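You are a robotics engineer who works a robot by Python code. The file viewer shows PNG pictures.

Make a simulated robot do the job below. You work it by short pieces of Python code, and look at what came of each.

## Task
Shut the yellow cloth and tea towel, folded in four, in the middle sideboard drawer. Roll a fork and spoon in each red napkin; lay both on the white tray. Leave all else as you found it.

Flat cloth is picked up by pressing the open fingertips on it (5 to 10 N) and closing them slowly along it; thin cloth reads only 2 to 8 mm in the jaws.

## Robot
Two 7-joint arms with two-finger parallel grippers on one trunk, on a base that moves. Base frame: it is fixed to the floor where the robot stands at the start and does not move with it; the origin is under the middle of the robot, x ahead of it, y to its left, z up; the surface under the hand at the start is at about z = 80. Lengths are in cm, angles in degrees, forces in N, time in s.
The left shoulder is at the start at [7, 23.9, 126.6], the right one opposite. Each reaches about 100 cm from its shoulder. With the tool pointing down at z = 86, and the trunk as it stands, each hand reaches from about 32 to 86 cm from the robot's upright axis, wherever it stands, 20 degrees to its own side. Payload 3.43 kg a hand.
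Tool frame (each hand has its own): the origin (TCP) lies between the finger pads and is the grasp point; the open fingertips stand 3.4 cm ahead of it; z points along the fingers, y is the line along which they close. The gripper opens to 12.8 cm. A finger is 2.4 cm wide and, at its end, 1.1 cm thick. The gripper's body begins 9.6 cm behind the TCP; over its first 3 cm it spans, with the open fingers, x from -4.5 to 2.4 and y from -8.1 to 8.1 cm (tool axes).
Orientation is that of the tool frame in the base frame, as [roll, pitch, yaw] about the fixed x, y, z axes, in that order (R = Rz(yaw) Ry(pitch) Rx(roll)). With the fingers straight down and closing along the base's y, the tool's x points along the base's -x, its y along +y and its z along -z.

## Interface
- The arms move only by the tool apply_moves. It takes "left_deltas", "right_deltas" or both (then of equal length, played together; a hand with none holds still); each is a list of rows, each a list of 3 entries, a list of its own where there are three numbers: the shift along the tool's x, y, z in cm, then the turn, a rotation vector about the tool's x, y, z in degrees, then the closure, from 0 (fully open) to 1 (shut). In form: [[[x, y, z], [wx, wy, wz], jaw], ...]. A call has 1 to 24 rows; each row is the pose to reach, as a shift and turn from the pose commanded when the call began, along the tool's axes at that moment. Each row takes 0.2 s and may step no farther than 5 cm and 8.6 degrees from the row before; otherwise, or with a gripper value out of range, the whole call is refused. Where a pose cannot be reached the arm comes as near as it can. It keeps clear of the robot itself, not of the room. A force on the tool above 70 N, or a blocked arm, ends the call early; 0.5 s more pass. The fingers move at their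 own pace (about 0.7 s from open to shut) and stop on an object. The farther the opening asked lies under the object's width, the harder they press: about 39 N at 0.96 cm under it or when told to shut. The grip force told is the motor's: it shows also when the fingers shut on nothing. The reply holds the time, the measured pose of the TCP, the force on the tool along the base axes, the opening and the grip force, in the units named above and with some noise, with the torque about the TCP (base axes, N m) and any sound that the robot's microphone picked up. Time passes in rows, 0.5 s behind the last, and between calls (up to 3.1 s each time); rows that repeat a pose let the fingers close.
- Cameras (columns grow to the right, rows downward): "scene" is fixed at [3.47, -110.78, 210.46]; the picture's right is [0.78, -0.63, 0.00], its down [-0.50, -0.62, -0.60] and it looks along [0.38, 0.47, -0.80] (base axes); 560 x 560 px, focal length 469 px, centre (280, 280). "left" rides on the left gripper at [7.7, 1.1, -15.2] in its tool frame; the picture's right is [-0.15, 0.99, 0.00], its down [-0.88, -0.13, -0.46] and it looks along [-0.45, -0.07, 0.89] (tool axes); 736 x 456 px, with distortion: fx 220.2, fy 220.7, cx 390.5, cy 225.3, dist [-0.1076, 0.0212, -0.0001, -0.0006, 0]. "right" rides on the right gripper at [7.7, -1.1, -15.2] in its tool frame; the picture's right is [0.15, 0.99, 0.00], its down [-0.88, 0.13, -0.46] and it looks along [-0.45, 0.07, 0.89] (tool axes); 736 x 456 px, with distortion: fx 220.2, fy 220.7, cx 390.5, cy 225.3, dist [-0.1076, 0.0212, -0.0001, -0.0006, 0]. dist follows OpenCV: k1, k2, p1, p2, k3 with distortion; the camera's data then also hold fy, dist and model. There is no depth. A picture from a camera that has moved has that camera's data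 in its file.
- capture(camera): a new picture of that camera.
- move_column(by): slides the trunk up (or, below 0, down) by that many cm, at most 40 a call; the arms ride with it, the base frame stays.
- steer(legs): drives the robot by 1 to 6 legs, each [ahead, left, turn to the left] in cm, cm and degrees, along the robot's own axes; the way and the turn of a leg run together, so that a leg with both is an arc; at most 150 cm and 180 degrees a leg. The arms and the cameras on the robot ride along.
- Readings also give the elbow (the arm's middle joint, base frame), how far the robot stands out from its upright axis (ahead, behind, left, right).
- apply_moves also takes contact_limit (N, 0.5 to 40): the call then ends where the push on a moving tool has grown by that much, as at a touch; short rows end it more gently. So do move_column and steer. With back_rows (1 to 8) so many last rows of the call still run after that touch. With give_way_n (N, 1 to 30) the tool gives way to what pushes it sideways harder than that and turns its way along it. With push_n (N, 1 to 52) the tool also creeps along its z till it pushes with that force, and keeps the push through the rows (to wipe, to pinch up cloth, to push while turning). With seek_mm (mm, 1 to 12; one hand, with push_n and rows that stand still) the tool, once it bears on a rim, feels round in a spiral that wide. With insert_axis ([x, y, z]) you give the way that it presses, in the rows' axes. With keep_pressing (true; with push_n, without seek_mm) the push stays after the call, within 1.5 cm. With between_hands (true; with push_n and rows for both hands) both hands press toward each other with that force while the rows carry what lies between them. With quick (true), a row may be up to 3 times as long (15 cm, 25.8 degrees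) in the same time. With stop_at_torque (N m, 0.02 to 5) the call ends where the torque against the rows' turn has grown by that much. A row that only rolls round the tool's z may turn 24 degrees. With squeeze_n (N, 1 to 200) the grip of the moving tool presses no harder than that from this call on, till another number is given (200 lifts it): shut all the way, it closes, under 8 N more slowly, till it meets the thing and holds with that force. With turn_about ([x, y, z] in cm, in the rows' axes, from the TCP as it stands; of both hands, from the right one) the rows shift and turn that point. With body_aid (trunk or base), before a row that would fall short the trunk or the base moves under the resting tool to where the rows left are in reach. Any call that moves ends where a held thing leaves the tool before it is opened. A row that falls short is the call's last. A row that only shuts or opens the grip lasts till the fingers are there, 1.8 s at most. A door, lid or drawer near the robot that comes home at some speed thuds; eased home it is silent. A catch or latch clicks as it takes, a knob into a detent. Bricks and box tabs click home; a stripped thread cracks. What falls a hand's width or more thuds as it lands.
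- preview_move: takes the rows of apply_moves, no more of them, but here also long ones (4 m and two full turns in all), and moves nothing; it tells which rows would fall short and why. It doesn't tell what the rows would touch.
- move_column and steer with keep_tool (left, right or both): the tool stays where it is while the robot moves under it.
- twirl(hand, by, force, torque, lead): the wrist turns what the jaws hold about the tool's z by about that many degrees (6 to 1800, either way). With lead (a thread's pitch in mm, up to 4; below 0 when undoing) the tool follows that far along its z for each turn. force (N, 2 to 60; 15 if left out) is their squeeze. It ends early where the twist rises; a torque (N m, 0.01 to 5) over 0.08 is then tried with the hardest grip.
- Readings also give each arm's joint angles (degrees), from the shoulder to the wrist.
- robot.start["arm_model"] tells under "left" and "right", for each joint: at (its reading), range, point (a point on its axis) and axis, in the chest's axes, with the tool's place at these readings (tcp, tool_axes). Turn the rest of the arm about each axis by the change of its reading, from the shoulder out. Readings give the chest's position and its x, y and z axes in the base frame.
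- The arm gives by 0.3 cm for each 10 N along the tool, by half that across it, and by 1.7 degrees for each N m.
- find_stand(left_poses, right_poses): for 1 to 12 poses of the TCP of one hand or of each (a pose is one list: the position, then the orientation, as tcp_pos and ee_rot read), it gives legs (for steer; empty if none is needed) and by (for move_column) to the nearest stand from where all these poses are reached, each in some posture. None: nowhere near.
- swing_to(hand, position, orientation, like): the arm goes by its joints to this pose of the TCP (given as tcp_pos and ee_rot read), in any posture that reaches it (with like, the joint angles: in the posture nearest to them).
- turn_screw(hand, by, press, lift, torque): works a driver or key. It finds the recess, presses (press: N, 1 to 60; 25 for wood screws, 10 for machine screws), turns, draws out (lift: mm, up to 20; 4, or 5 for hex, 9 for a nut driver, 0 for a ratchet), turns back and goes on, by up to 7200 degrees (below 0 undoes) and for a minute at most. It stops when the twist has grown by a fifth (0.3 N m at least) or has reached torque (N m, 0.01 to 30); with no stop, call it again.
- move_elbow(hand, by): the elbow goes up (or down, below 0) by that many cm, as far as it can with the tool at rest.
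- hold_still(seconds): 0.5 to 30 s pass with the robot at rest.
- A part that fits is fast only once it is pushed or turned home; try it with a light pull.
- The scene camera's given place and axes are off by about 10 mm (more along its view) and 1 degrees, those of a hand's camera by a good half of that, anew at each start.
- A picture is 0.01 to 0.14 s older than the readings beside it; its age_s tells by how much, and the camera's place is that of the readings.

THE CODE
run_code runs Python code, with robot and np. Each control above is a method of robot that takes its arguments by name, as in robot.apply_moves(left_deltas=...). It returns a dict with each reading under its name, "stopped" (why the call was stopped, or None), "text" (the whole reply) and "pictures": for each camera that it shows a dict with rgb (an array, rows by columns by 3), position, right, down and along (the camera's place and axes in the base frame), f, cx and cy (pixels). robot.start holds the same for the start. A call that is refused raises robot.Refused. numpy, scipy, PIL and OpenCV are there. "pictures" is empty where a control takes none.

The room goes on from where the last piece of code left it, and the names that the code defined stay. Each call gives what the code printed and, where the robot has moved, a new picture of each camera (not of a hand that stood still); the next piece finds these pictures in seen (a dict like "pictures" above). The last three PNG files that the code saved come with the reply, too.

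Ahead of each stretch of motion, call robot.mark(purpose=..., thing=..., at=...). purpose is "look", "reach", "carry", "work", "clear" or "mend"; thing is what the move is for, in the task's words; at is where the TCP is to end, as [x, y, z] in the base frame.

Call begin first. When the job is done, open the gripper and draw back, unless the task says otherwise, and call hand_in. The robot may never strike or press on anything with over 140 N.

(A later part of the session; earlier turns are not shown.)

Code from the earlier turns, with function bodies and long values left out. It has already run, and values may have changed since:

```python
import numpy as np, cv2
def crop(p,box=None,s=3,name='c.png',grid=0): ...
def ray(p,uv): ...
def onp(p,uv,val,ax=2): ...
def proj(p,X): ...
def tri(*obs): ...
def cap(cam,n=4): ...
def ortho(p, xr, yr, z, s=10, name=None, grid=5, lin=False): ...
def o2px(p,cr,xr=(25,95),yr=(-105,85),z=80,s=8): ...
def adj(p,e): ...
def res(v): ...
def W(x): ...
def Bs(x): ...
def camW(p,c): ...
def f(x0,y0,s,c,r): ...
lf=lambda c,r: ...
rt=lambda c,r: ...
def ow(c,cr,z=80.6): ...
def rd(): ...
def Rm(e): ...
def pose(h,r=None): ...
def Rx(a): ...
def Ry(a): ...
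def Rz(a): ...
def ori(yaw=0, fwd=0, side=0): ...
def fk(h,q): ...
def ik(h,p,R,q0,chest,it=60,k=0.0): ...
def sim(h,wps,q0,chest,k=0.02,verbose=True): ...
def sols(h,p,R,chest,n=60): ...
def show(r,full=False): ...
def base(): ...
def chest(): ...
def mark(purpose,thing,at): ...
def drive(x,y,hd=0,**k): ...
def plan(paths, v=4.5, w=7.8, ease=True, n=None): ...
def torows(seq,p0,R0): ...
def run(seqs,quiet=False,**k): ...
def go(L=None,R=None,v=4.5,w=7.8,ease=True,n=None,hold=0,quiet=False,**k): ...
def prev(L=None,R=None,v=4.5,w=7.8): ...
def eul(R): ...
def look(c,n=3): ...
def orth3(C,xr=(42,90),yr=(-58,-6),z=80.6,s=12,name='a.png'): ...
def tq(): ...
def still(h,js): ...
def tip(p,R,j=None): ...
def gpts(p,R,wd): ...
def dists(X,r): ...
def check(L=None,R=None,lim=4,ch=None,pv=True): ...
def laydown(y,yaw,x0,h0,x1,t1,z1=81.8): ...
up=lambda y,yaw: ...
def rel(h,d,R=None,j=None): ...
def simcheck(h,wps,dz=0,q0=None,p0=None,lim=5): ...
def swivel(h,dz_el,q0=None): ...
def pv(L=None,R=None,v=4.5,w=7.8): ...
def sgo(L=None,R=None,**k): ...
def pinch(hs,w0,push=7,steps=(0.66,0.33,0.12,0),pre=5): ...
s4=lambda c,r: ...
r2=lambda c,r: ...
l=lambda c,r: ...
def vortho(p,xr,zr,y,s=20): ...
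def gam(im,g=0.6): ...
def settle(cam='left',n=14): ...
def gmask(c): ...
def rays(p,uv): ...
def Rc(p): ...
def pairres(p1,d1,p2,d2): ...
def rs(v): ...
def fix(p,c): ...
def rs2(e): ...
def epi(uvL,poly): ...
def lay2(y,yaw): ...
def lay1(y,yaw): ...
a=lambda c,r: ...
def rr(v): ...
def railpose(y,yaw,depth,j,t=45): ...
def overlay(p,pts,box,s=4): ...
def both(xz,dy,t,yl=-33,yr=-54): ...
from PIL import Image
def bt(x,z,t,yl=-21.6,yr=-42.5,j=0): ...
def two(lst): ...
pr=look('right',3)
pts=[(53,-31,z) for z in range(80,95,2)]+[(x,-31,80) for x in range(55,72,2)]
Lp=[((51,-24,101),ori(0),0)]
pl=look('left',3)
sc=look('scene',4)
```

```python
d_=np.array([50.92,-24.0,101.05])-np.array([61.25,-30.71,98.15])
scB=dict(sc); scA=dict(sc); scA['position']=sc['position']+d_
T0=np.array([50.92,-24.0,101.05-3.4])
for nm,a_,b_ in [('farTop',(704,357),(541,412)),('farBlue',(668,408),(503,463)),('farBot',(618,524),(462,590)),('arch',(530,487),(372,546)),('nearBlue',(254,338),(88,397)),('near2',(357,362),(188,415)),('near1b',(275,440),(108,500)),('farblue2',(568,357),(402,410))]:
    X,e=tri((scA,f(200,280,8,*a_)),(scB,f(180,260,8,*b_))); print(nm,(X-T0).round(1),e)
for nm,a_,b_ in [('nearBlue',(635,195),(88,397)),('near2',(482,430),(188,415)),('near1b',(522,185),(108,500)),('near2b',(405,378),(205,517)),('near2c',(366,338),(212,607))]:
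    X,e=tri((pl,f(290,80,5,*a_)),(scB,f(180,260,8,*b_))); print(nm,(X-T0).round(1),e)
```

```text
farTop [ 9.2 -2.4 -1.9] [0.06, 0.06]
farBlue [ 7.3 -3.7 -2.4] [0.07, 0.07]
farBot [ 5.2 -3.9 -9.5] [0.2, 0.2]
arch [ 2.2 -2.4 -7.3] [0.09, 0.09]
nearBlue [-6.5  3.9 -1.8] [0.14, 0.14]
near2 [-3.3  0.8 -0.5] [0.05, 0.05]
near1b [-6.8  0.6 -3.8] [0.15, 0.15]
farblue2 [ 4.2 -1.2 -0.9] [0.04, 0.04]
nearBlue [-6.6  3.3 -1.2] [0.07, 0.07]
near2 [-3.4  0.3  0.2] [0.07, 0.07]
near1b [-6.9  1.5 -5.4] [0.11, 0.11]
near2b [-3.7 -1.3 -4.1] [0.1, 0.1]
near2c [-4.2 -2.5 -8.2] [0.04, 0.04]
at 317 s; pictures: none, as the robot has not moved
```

```python
A1=[((42,-22,100),ori(0),0),((35.5,-16,93),ori(0),0)]
check(A1,lim=8)
q=simcheck('left',A1,lim=8)
A2=[((33.5,3,68),ori(8),0),((33.5,18,62),ori(15),0),tip((34,21,47),ori(15),0)]
A3=[tip((34,18,44.5),ori(12),0),tip((34.3,11,39.5),ori(5,0,6),0),tip((34.3,5.5,37.3),ori(0,0,18),0)]
q=simcheck('left',A2+A3,dz=-13,q0=q,lim=5)
```

```text
left ikerr 0.0 q [  68.   37. -104.  143.   58.  -89.  108.] elb [ 43.  17. 119.] {}
6 rows: every row is in reach
l [ 42. -22. 100.] err 0.0 q [ 77.  28. -95. 135.  74. -90. 106.] elb [ 48.  11. 124.] {}
l [ 36. -16.  93.] err 0.0 q [  68.   37. -103.  143.   58.  -89.  108.] elb [ 43.  17. 119.] {}
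l [34.  3. 68.] err 0.0 q [  58.   66. -113.  132.   41.  -64.   88.] elb [ 26.  31. 109.] {}
l [34. 18. 62.] err 0.0 q [  57.   76. -116.  112.   49.  -43.   71.] elb [ 20.  34. 112.] {}
l [34. 21. 50.] err 0.0 q [  48.   64. -119.   90.   50.  -28.   70.] elb [ 24.  31. 105.] {'tophandle': 2.3, 'dL': 2.8}
l [34. 18. 48.] err 0.0 q [  45.   60. -117.   89.   45.  -28.   74.] elb [ 25.  29. 102.] {'dL': 3.1, 'tophandle': 2.9}
l [34. 11. 43.] err 0.0 q [  39.   49. -115.   86.   34.  -40.   82.] elb [28. 24. 96.] {'tophandle': 2.8, 'dfront': 3.9}
l [34.  4. 41.] err 0.0 q [  38.   36. -116.   82.   31.  -58.   86.] elb [31. 16. 91.] {'dfront': 2.2, 'tophandle': 3.3, 'dfloor': 3.2, 'dR': 2.1}
at 317 s; pictures: scene
```

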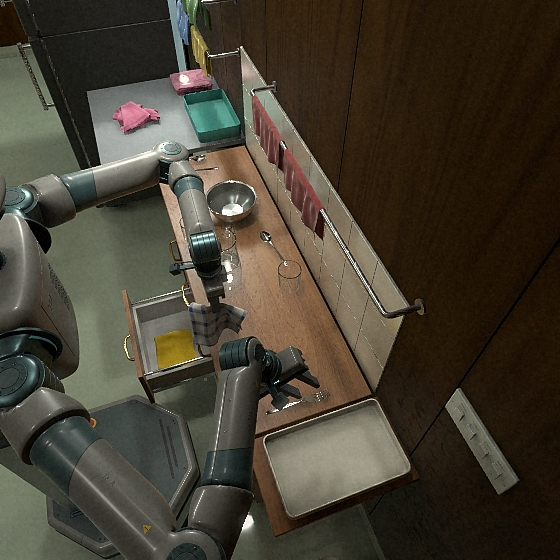

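```python
A1=[((42,-21,99),ori(0),0),((35.5,-14,90),ori(0),0)]
sgo(A1,quiet=True)
show(robot.move_column(by=-13))
A2=[((33.3,3,70),ori(8),0),((33.5,18,61),ori(15),0),tip((34,20.5,48),ori(15),0)]
check(A2,lim=5); sgo(A2,v=3.5)
settle('left'); pl=look('left',3); sc=look('scene',4)
crop(sc,(110,260,230,400),7,'c0.png'); crop(pl,(200,0,560,300),3,'c.png')
```

```text
t 321.9 stopped: None
  l [ 35.38 -13.98  77.03] z [-0. -0. -1.] y [-0.  1.  0.] F [-0.2 -0.5  0.3] w 0.29 gf 38.5 q [  66   40 -106  142   53  -86  105] elb [ 41.  19. 105.]
  r [ 61.95 -62.05 102.02] z [ 0.53  0.   -0.85] y [-0.85  0.   -0.53] F [-1.2 -1.2  0.6] w 3.87 gf 0.0 q [ 94  64 -91 130  63 -78 -21] elb [ 33. -91. 122.]
left ikerr 0.0 q [  49.   65. -119.   93.   49.  -29.   72.] elb [ 24.  31. 105.] {'tophandle': (2.3, '24/25'), 'dL': (3.3, '25/25')}
12 rows: every row is in reach
t 326.7 stopped: None
  l [34.09 20.46 51.32] z [-0.01 -0.   -1.  ] y [-0.26  0.97  0.  ] F [-0.9 -0.2  0.6] w 0.29 gf 38.8 q [  48   66 -118   93   50  -30   70] elb [ 24.  31. 105.]
  r [ 61.98 -61.96 101.93] z [ 0.53 -0.   -0.85] y [-0.85  0.   -0.53] F [-1.  -1.   0.7] w 3.87 gf 0.1 q [ 94  64 -91 130  63 -78 -21] elb [ 33. -91. 121.]
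  | left joints allow a turn about the tool's z of: [270.0, -120.0]
settle 1 0 None
at 327 s; pictures: scene, right, left, c0.png, c.png
```

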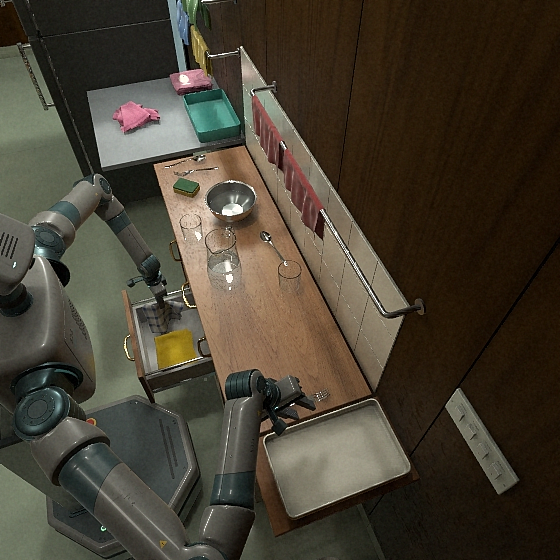

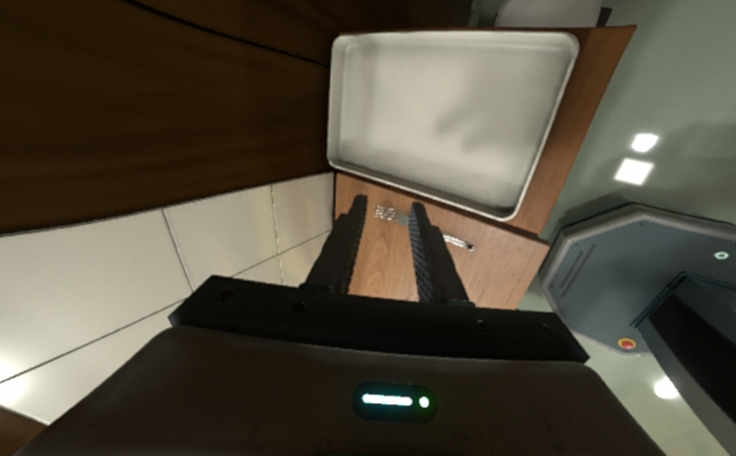

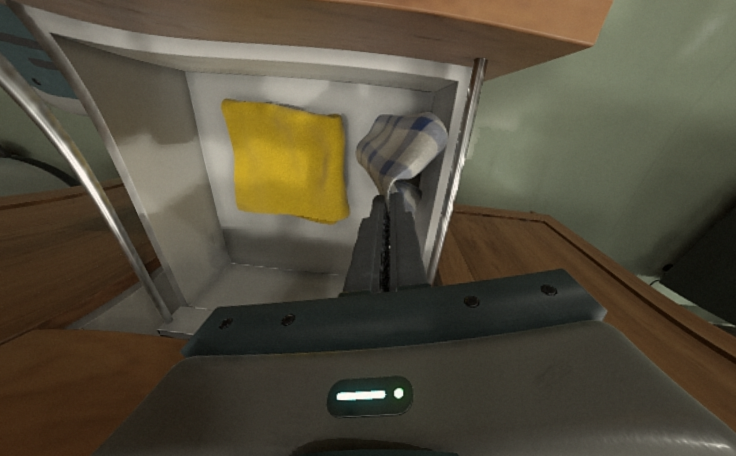

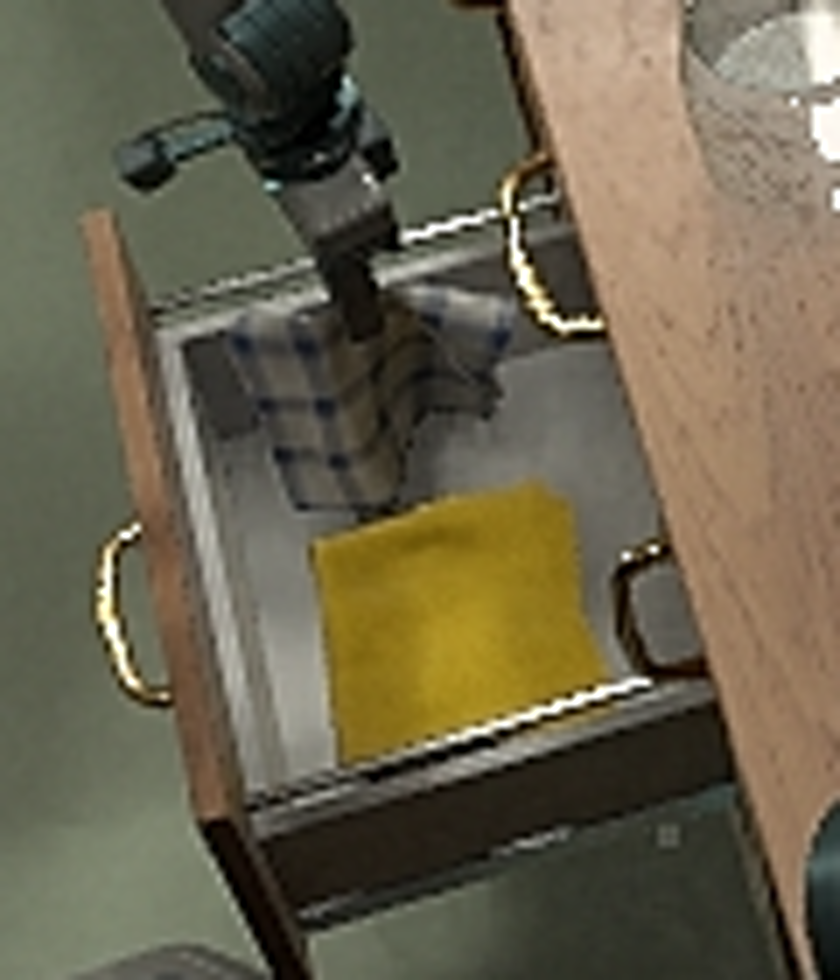

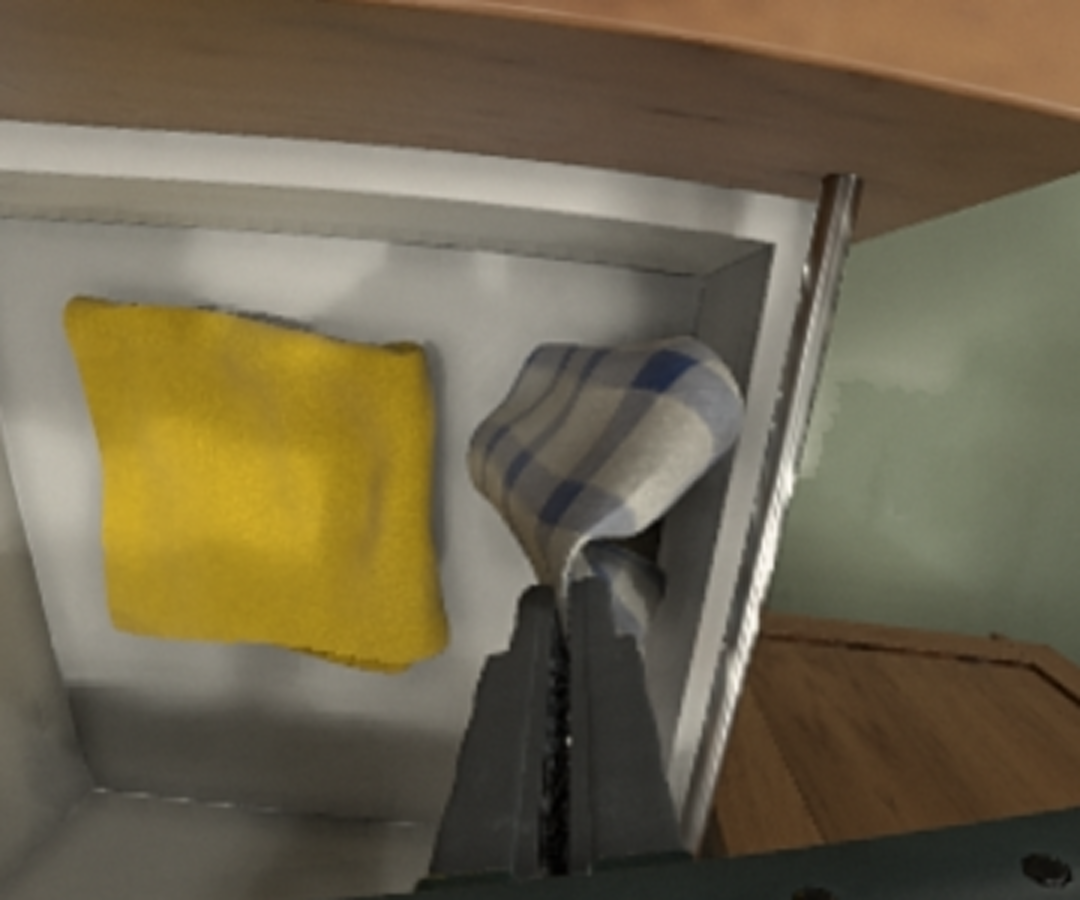

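```python
A3=[tip((34,21.3,45.6),ori(15),0),tip((34.1,19.3,43.8),ori(13),0),tip((34.3,12,39.6),ori(6,0,5),0),tip((34.3,9,38.2),ori(3,0,11),0)]
check(A3,lim=4); mark('carry','tea towel',(34.3,6,41)); sgo(A3,v=1.5,w=3)
pl=look('left',3); sc=look('scene',4)
crop(sc,(110,260,230,400),7,'c0.png'); crop(pl,(240,20,600,320),3,'c.png')
```

```text
left ikerr 0.0 q [  38.   44. -114.   85.   32.  -48.   84.] elb [29. 21. 93.] {'dL': (2.2, '2/10'), 'tophandle': (2.7, '1/10'), 'dfront': (2.9, '10/10')}
5 rows: every row is in reach
t 329.9 stopped: None
  l [34.34  8.3  41.57] z [ 0.01  0.19 -0.98] y [-0.06  0.98  0.19] F [-1.4  0.7  0.6] w 0.29 gf 39.5 q [  38   44 -114   85   31  -48   85] elb [29. 21. 93.]
  r [ 61.98 -62.02 101.92] z [ 0.53  0.   -0.85] y [-0.85  0.   -0.53] F [-1.2 -0.9  0.7] w 3.87 gf 0.0 q [ 94  64 -91 130  63 -78 -21] elb [ 33. -91. 122.]
  | left joints allow a turn about the tool's z of: [280.0, -190.0]
at 330 s; pictures: scene, left, c0.png, c.png
```

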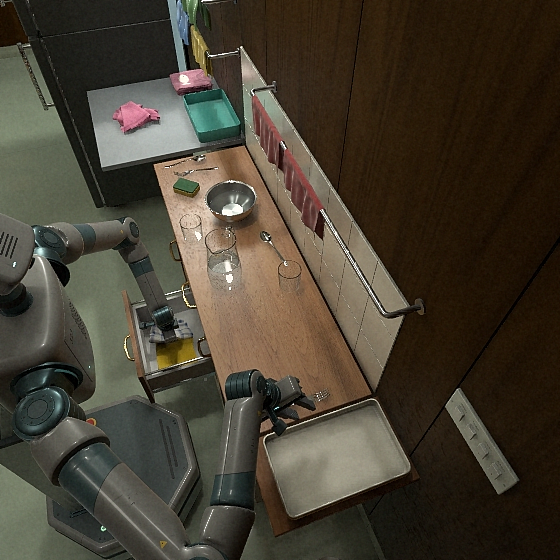

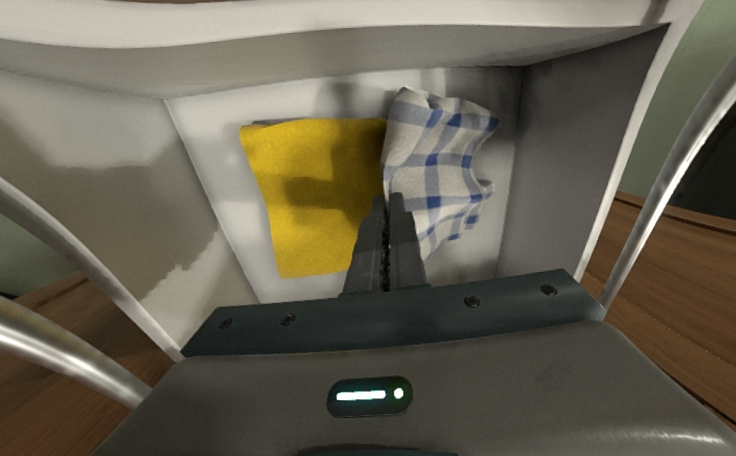

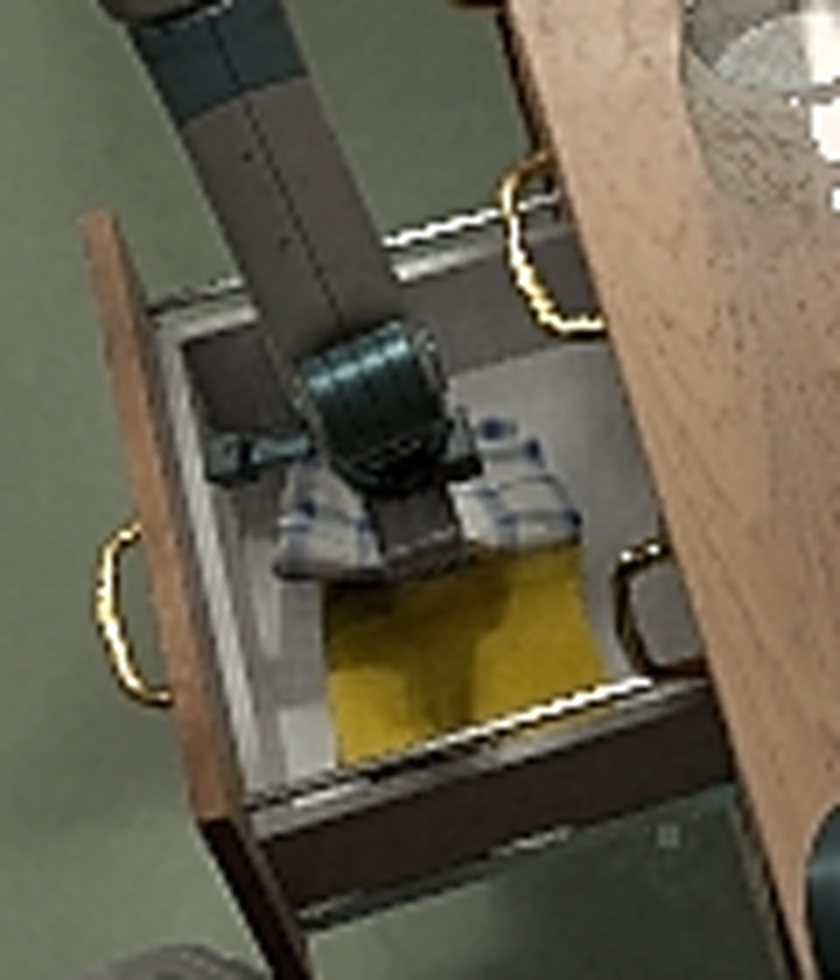

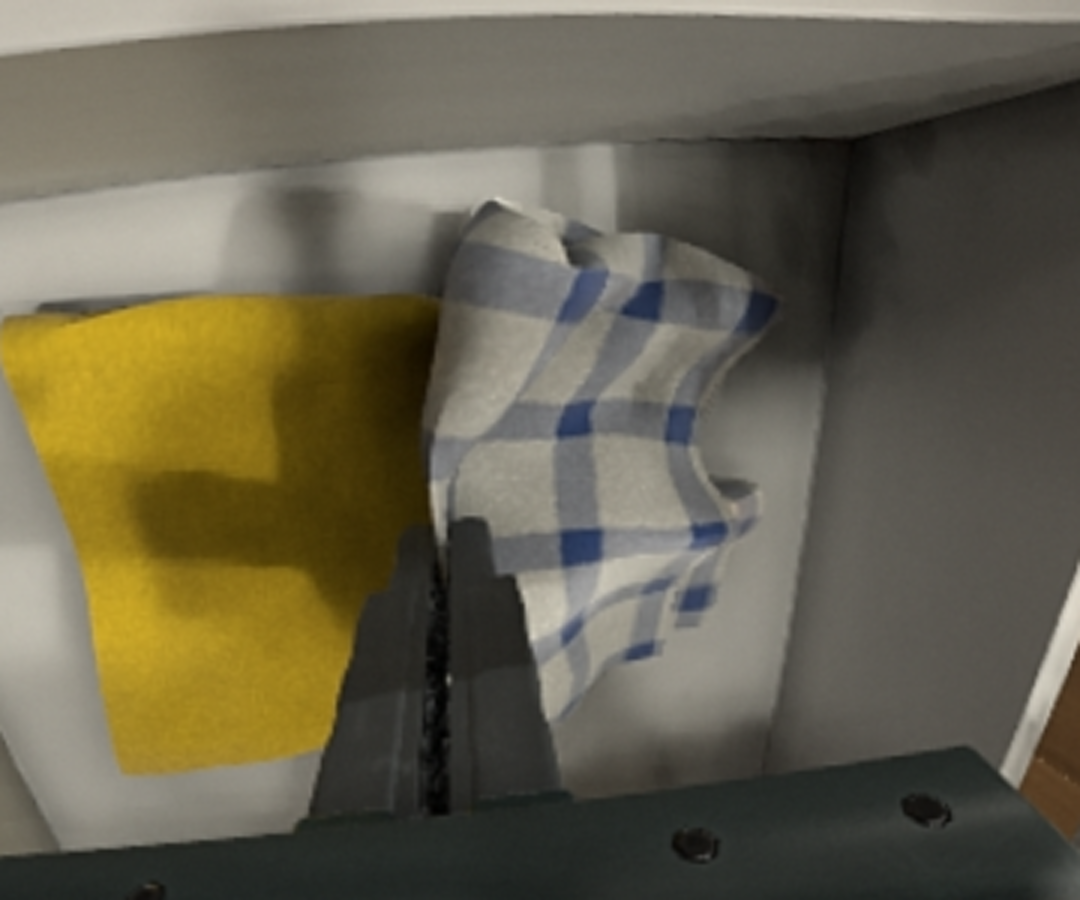

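```python
A3=[tip((34.4,7.2,37.5),ori(1,0,16),0),tip((34.5,5.8,36.9),ori(0,0,20),0)]
check(A3,lim=3); sgo(A3,v=1.2,w=3)
pl=look('left',3); sc=look('scene',4)
crop(sc,(110,260,230,400),7,'c0.png'); crop(pl,(240,20,600,320),3,'c.png'); ortho(pl,(20,50),(-10,27),35,24,'a.png')
```

```text
left ikerr 0.0 q [  37.   35. -115.   80.   31.  -60.   86.] elb [31. 16. 90.] {'dfront': (2.2, '4/4'), 'dR': (1.5, '4/4'), 'dfloor': (2.7, '4/4')}
2 rows: every row is in reach
t 332.4 stopped: None
  l [34.55  4.64 40.07] z [-0.    0.34 -0.94] y [-0.    0.94  0.34] F [-0.6  0.8  1.6] w 0.29 gf 39.3 q [  37   35 -116   81   31  -59   86] elb [31. 16. 90.]
  r [ 61.98 -62.05 101.91] z [ 0.53  0.   -0.85] y [-0.85  0.   -0.53] F [-0.8 -1.   0.3] w 3.87 gf 0.0 q [ 94  64 -91 130  63 -78 -21] elb [ 33. -91. 122.]
  | left joints allow a turn about the tool's z of: [280.0, -180.0]
at 333 s; pictures: scene, left, c0.png, c.png, a.png
```

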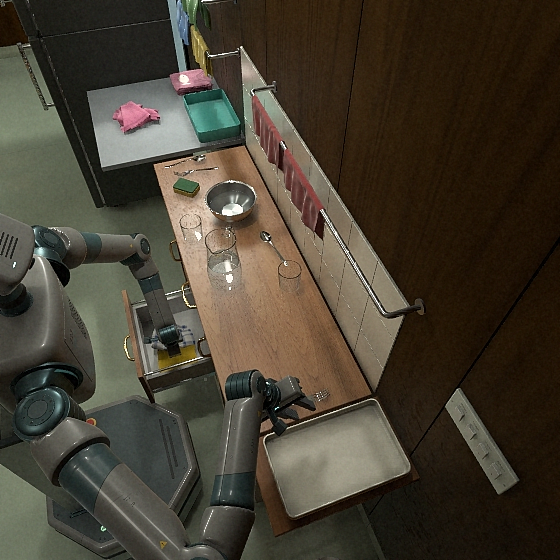

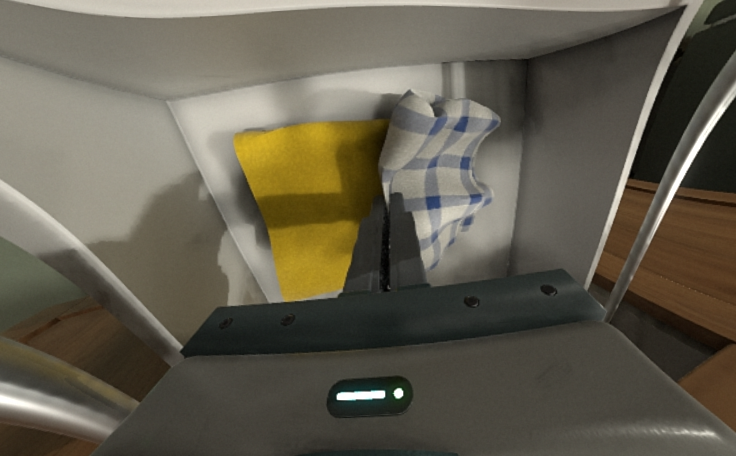

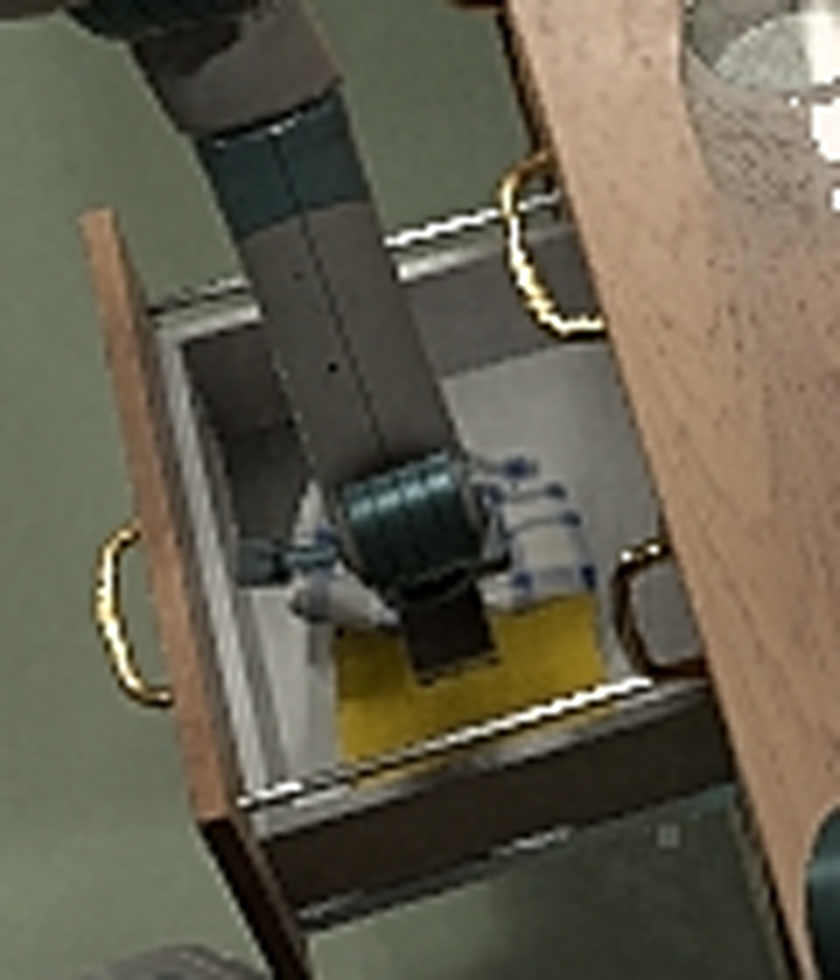

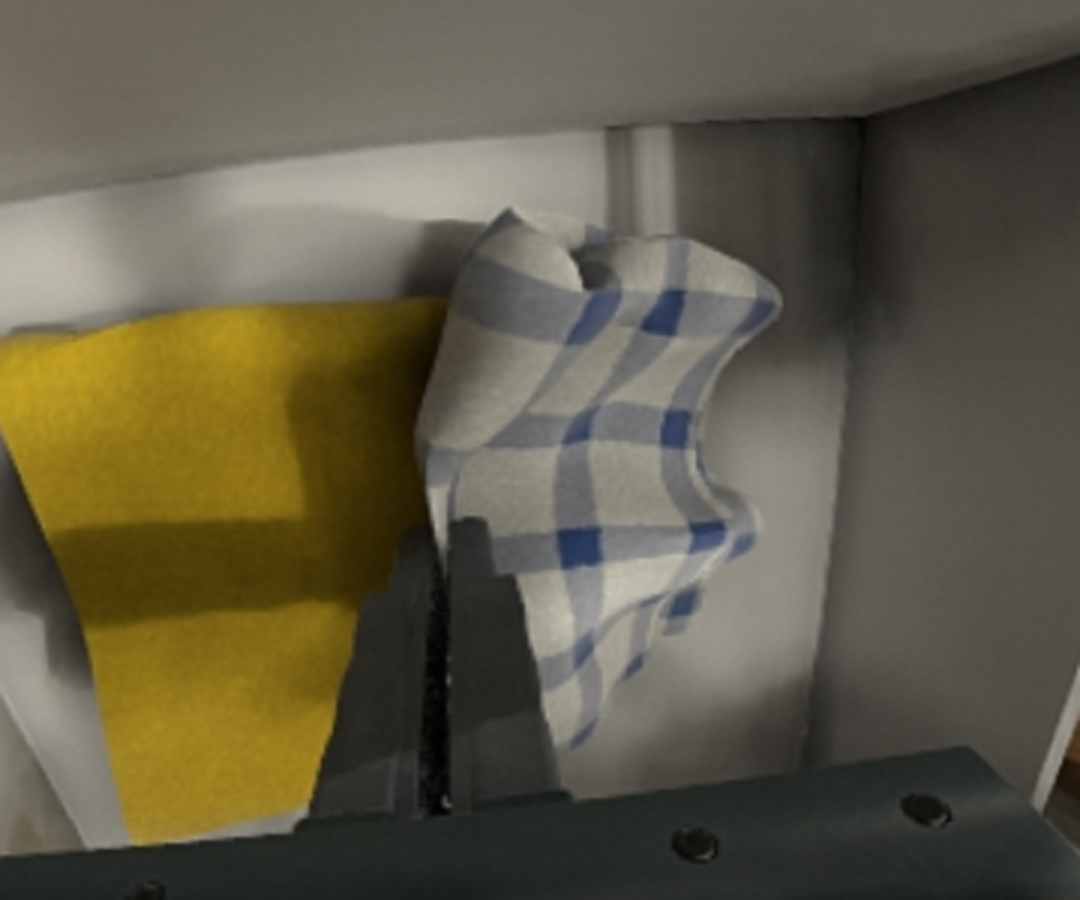

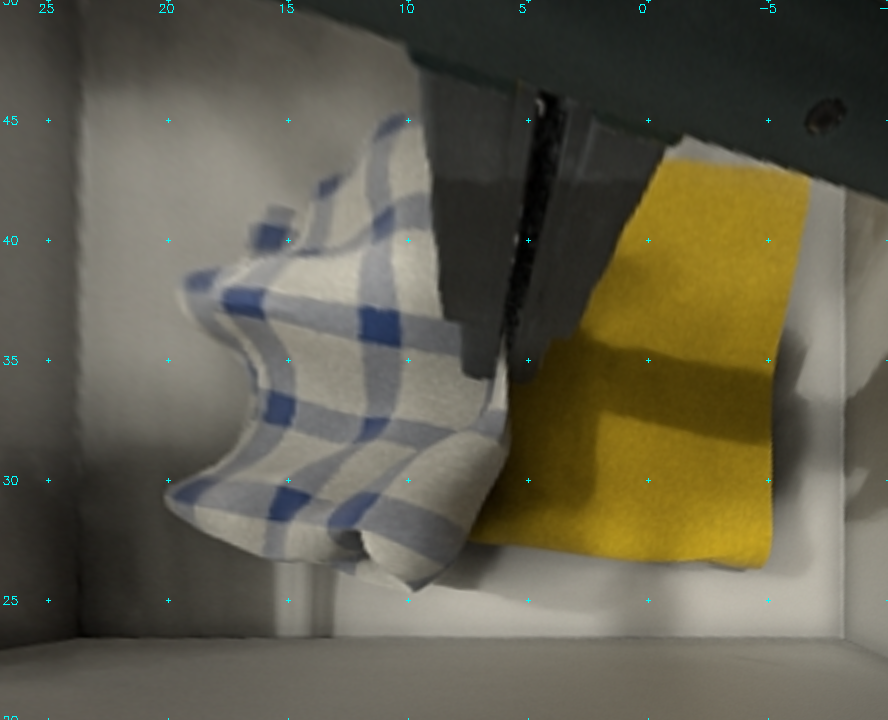

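```python
mark('clear','tea towel',(34.3,9,53))
go([rel('left',(0,0,0.3),None,3.0)],n=3,quiet=True)
A=[rel('left',(0,-0.7,4),ori(0,0,16),3.0),((34,9,52),ori(0),3.0)]
check(A,lim=3); sgo(A,v=2.5,w=5)
pl=look('left',3); sc=look('scene',4)
crop(sc,(110,260,230,400),7,'c0.png'); crop(pl,(260,40,560,290),4,'c.png'); ortho(pl,(20,50),(-10,27),35,24,'a.png')
```

```text
left ikerr 0.0 q [  47.   59. -116.  104.   36.  -42.   75.] elb [ 27.  29. 102.] {'dfront': (2.7, '1/8'), 'dR': (2.1, '1/8'), 'tophandle': (2.0, '6/8')}
5 rows: every row is in reach
t 335.5 stopped: None
  l [33.97  9.03 52.06] z [-0. -0. -1.] y [ 0.  1. -0.] F [0.3 0.4 0.6] w 3.01 gf 0.1 q [  47   59 -116  104   36  -42   75] elb [ 26.  29. 102.]
  r [ 61.98 -62.   101.92] z [ 0.53 -0.   -0.85] y [-0.85  0.   -0.53] F [-0.8 -0.8  0.6] w 3.87 gf 0.0 q [ 94  64 -91 130  63 -78 -21] elb [ 33. -91. 122.]
  | left joints allow a turn about the tool's z of: [270.0, -210.0]
at 336 s; pictures: scene, left, c0.png, c.png, a.png
```

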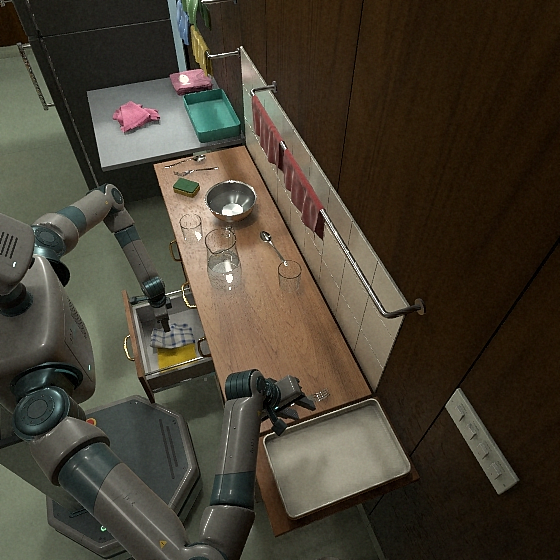

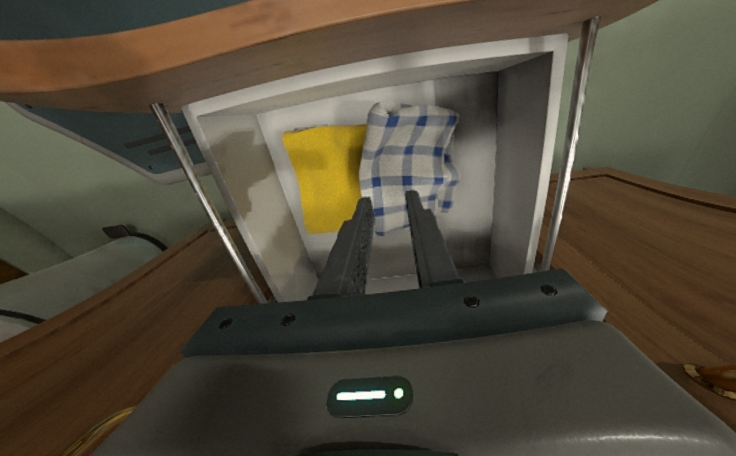

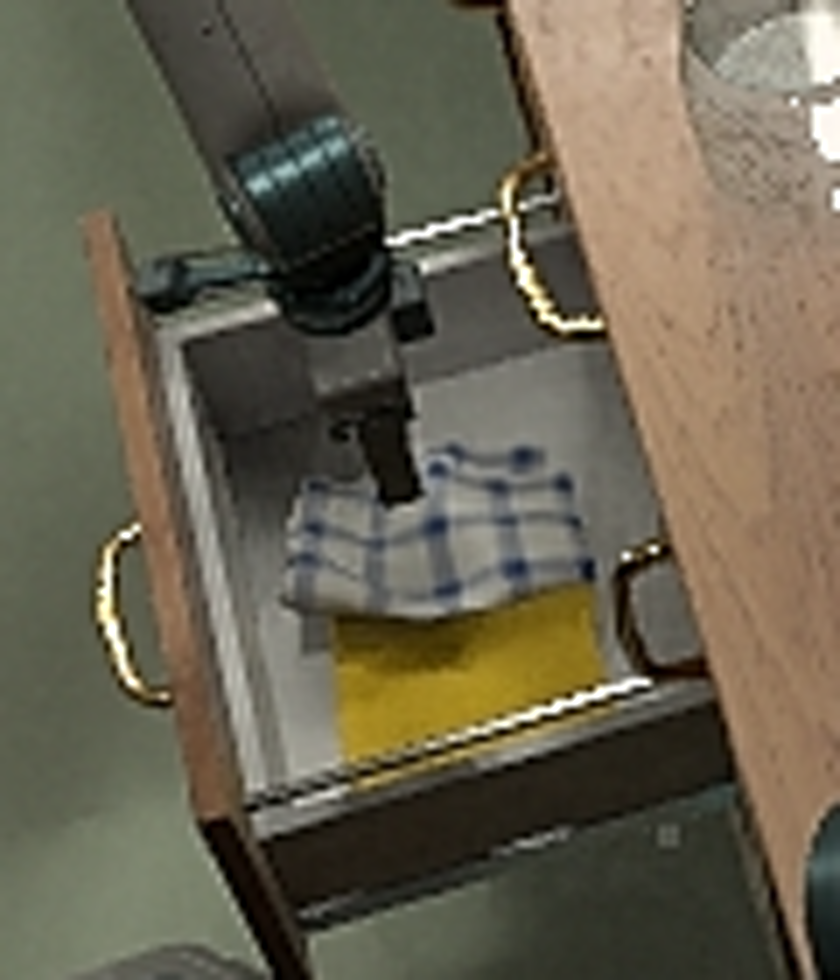

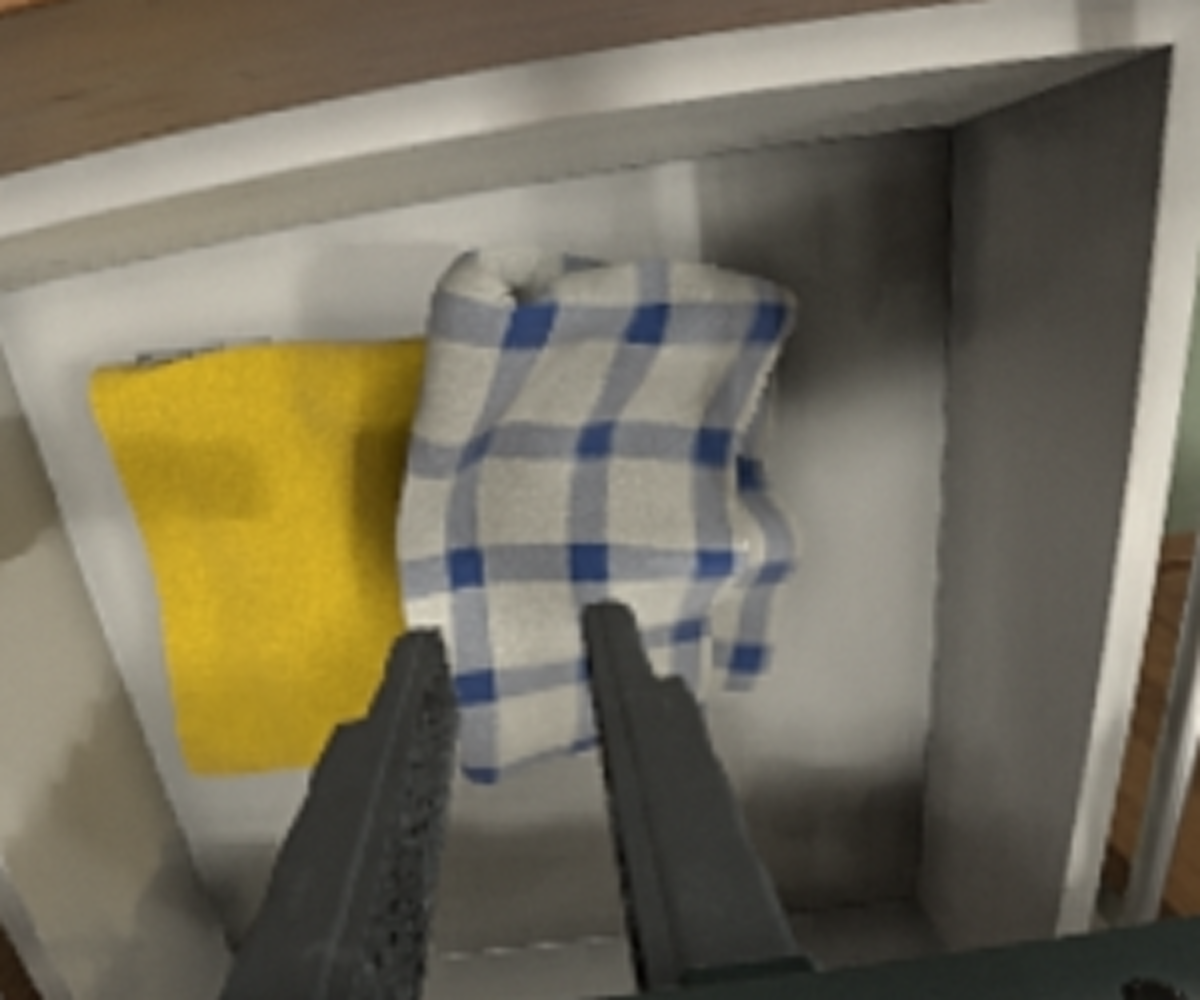

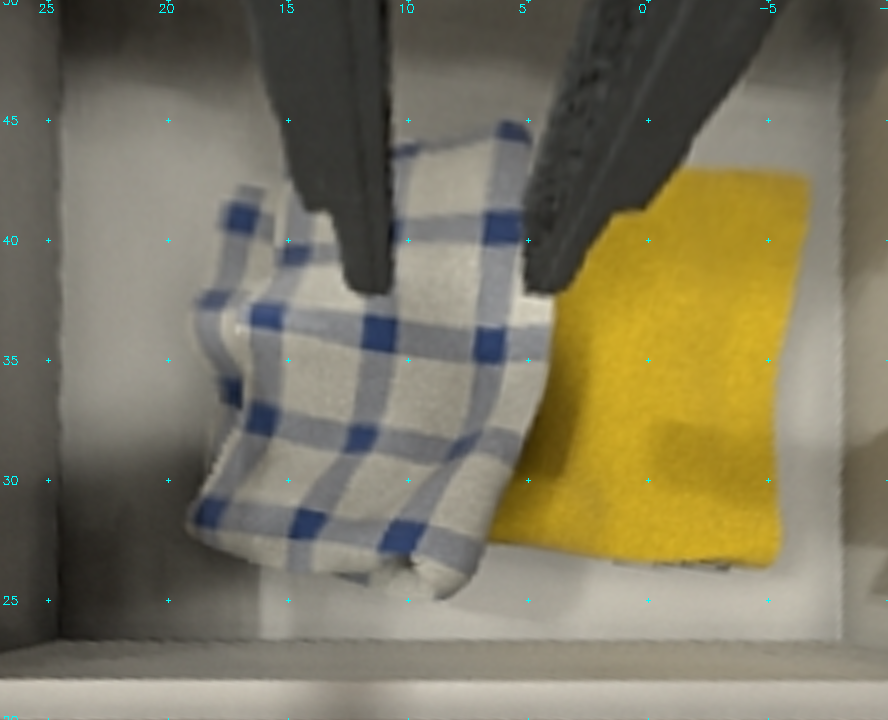

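```python
prs=[('a',(532,325),(308,558)),('b',(648,320),(313,526)),('c',(768,318),(316,487)),('d',(712,445),(378,498)),('e',(595,440),(375,541)),('f',(466,567),(448,592)),('g',(588,563),(436,525)),('h',(713,562),(438,469)),('i',(770,570),(452,452)),('j',(747,658),(526,456)),('k',(686,631),(500,486)),('l',(474,688),(516,569)),('m',(482,774),(588,570))]
for nm,a_,b_ in prs:
    X,e=tri((pl,f(260,40,4,*a_)),(sc,f(110,260,7,*b_))); print(nm,X.round(1),e)
```

```text
a [27.6 10.4 40.3] [0.19, 0.19]
b [28.1 13.9 38.2] [0.24, 0.24]
c [28.7 18.1 36.1] [0.24, 0.24]
d [32.3 15.9 36.3] [0.09, 0.09]
e [31.5 11.9 37.7] [0.21, 0.21]
f [35.   7.  37.5] [0.14, 0.14]
g [35.3 11.2 38.5] [0.21, 0.21]
h [36.1 15.5 37.8] [0.3, 0.3]
i [37.3 17.9 35.9] [0.2, 0.2]
j [41.6 17.4 33.9] [0.25, 0.25]
k [39.5 14.8 35.3] [0.27, 0.27]
l [39.2  6.6 38.4] [0.18, 0.18]
m [43.4  6.  37. ] [0.08, 0.08]
at 336 s; pictures: none, as the robot has not moved
```

```python
plA=pl
A=[((35.5,14,49),ori(-50),6),((36.3,15.3,45),ori(-90),7.5)]
check(A,lim=4)
simcheck('left',A+[((36.3,15.3,37.5),ori(-90),10.5)],lim=4)
```

```text
left ikerr 0.0 q [  59.   45. -147.   83.   32.  -17.    5.] elb [ 35.  23. 102.] {'tophandle': (1.4, '10/24'), 'top': (1.4, '17/24')}
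13 rows: every row is in reach
l [36. 14. 49.] err 0.0 q [  57.   54. -135.   93.   38.  -28.   30.] elb [ 31.  27. 104.] {'tophandle': 1.4, 'top': 1.9}
l [36. 15. 45.] err 0.0 q [  59.   45. -147.   83.   32.  -17.    5.] elb [ 35.  23. 102.] {'top': 1.4, 'tophandle': 1.5}
l [36. 15. 38.] err 0.0 q [  49.   37. -147.   65.   36.   -8.    6.] elb [35. 18. 95.] {'top': 2.1, 'tophandle': 1.4, 'dfloor': 0.3, 'dL': 2.8}
at 336 s; pictures: scene
```

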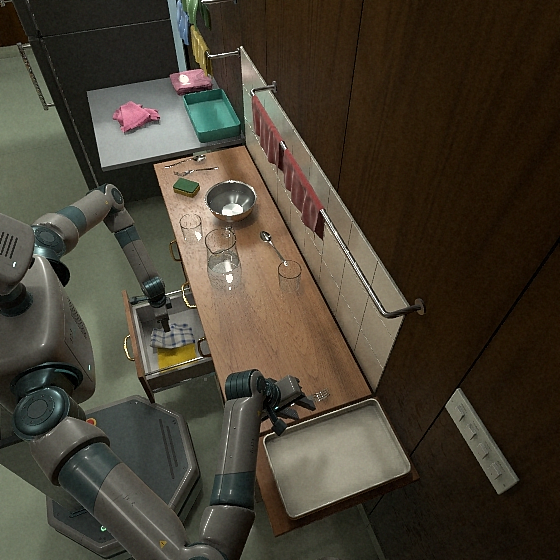

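```python
A=[tip((40.6,14.6,39.5),ori(0,15),0.6)]
check(A,lim=4); simcheck('left',A+[tip((40.6,14.6,34.2),ori(0,15),0.6),tip((43.4,15.2,34.2),ori(0,15),0.6)],lim=4)
mark('mend','tea towel',(40,14.6,37.6)); sgo(A,v=3)
pl=look('left',3); crop(pl,(260,40,560,290),4,'c.png')
```

```text
left ikerr 0.0 q [  32.   53. -105.   80.   13.  -25.   86.] elb [24. 26. 96.] {'tophandle': (1.6, '3/8'), 'dfront': (3.8, '8/8')}
4 rows: every row is in reach
l [40. 15. 43.] err 0.0 q [  32.   53. -105.   80.   13.  -25.   86.] elb [24. 26. 96.] {'tophandle': 1.7, 'dfront': 3.8}
l [40. 15. 37.] err 0.0 q [  28.   46. -103.   66.   11.  -19.   88.] elb [24. 22. 92.] {'dfront': 3.4, 'dL': 2.5, 'dfloor': 0.1}
l [43. 15. 37.] err 0.0 q [  33.   44. -108.   62.   17.  -16.   86.] elb [26. 21. 92.] {'top': 1.4, 'dfront': 3.7, 'dL': 1.9, 'dfloor': 0.1, 'tophandle': 2.6}
t 337.7 stopped: None
  l [39.79 14.68 42.74] z [ 0.26 -0.   -0.97] y [ 0.  1. -0.] F [ 0.3 -0.4  0.1] w 0.61 gf 0.0 q [  32   54 -104   80   13  -25   86] elb [24. 26. 96.]
  r [ 61.99 -61.98 101.92] z [ 0.53 -0.   -0.85] y [-0.85  0.   -0.53] F [-1.  -0.5  0.5] w 3.87 gf 0.1 q [ 94  64 -91 130  63 -78 -21] elb [ 33. -91. 122.]
  | left joints allow a turn about the tool's z of: [310.0, -230.0]
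at 338 s; pictures: scene, left, c.png
```

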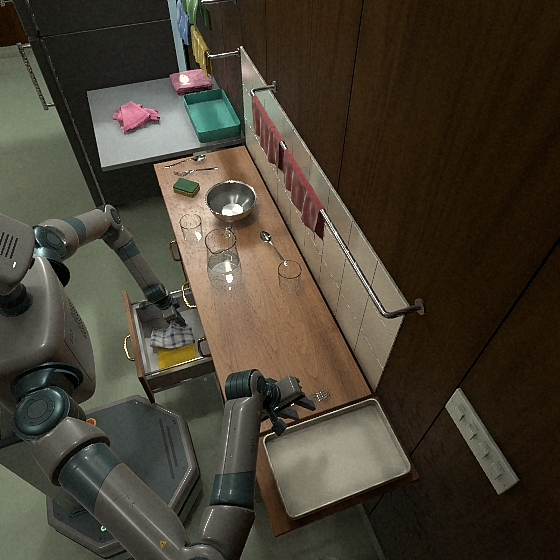

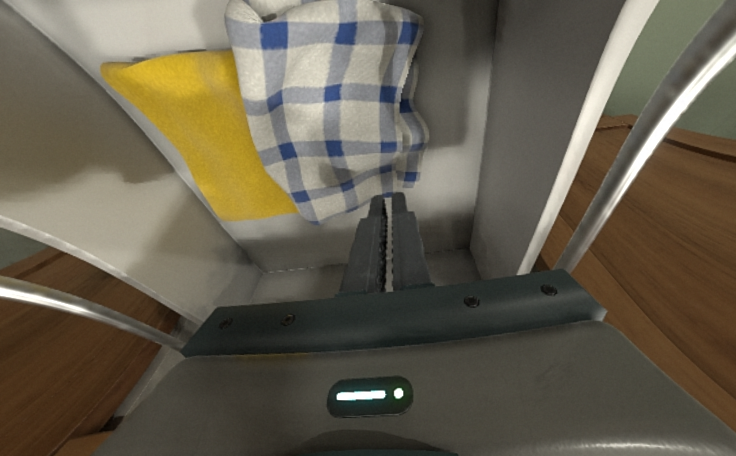

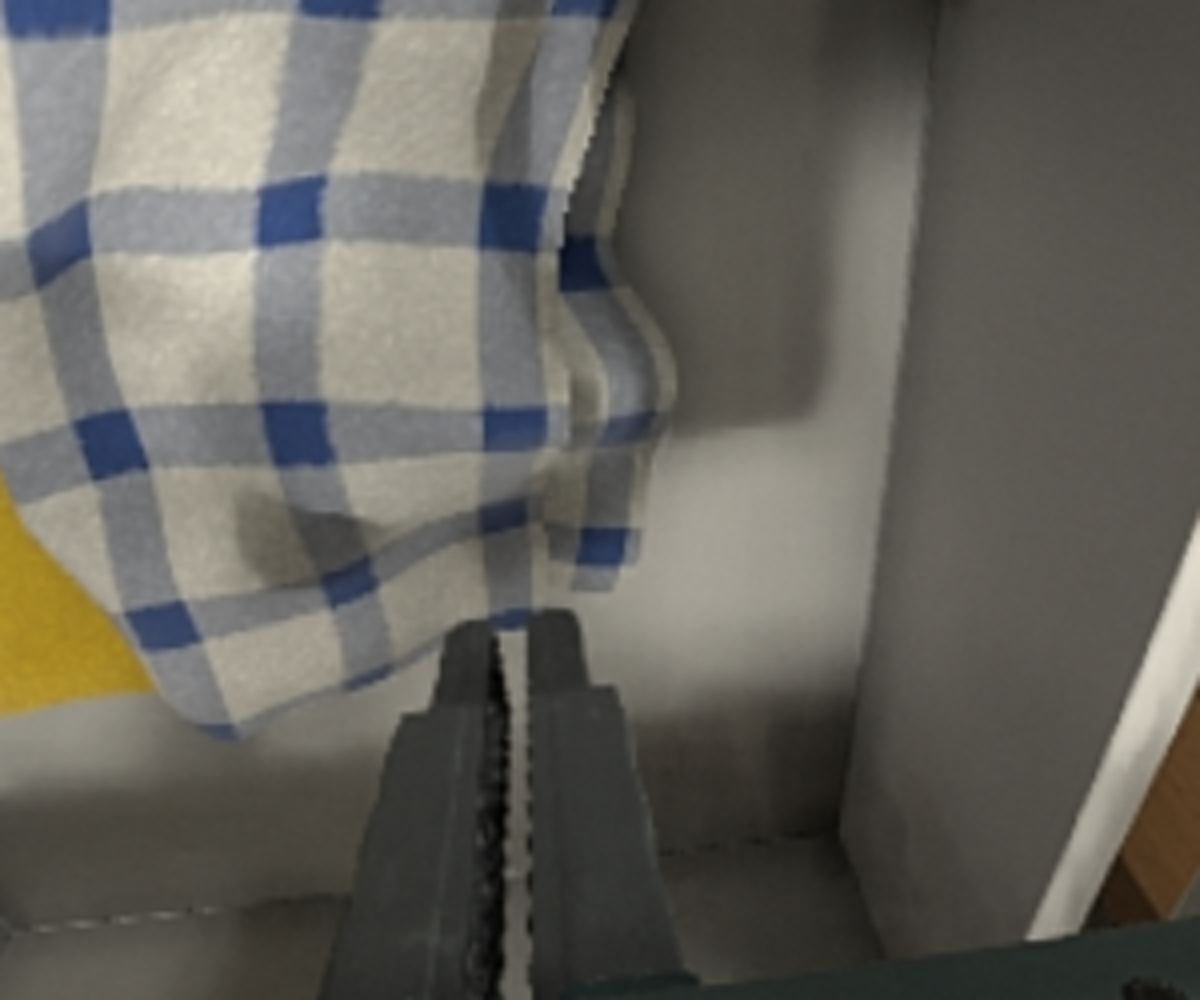

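```python
g=lambda c_,r_: f(260,40,4,c_,r_)
prs=[('a',(532,325),(274,35)),('b',(648,320),(346,32)),('c',(768,318),(407,33)),('d',(712,445),g(512,215)),('e',(595,440),g(292,210)),('e2',(478,445),g(60,243)),('f',(466,567),g(112,445)),('g',(588,563),g(297,433)),('h',(713,562),g(515,428)),('i',(770,570),g(630,428)),('j',(747,658),g(603,547)),('k',(686,631),g(503,516)),('l',(474,688),g(160,625)),('m',(482,774),g(215,731)),('ycorner',(190,772),(218,219)),('ycorner2',(92,375),(101,64)),('corner',(470,255),(229,3))]
for nm,a_,b_ in prs:
    X,e=tri((plA,g(*a_)),(pl,b_)); print(nm,X.round(1),e)
crop(pl,(200,0,460,240),4,'c.png')
```

```text
a [27.5 10.3 40.4] [0.05, 0.05]
b [28.  13.9 37.7] [0.06, 0.06]
c [28.5 17.9 36.6] [0.13, 0.13]
d [32.3 15.9 36.1] [0.04, 0.04]
e [31.4 11.9 37.1] [0.01, 0.01]
e2 [30.8  8.1 38.8] [0.08, 0.08]
f [34.9  7.  37.8] [0.05, 0.05]
g [35.1 11.1 38.5] [0.01, 0.01]
h [35.8 15.3 38.2] [0.06, 0.06]
i [37.2 17.9 35.8] [0.1, 0.1]
j [41.1 17.1 34.5] [0.01, 0.01]
k [39.3 14.6 35.4] [0.03, 0.03]
l [39.   6.5 38.5] [0.01, 0.01]
m [43.   6.1 37.6] [0.01, 0.01]
ycorner [41.9 -6.2 35.9] [0.13, 0.13]
ycorner2 [26.5 -4.5 36.3] [0.04, 0.04]
corner [25.7  8.9 40.7] [0.28, 0.28]
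at 338 s; pictures: c.png
```

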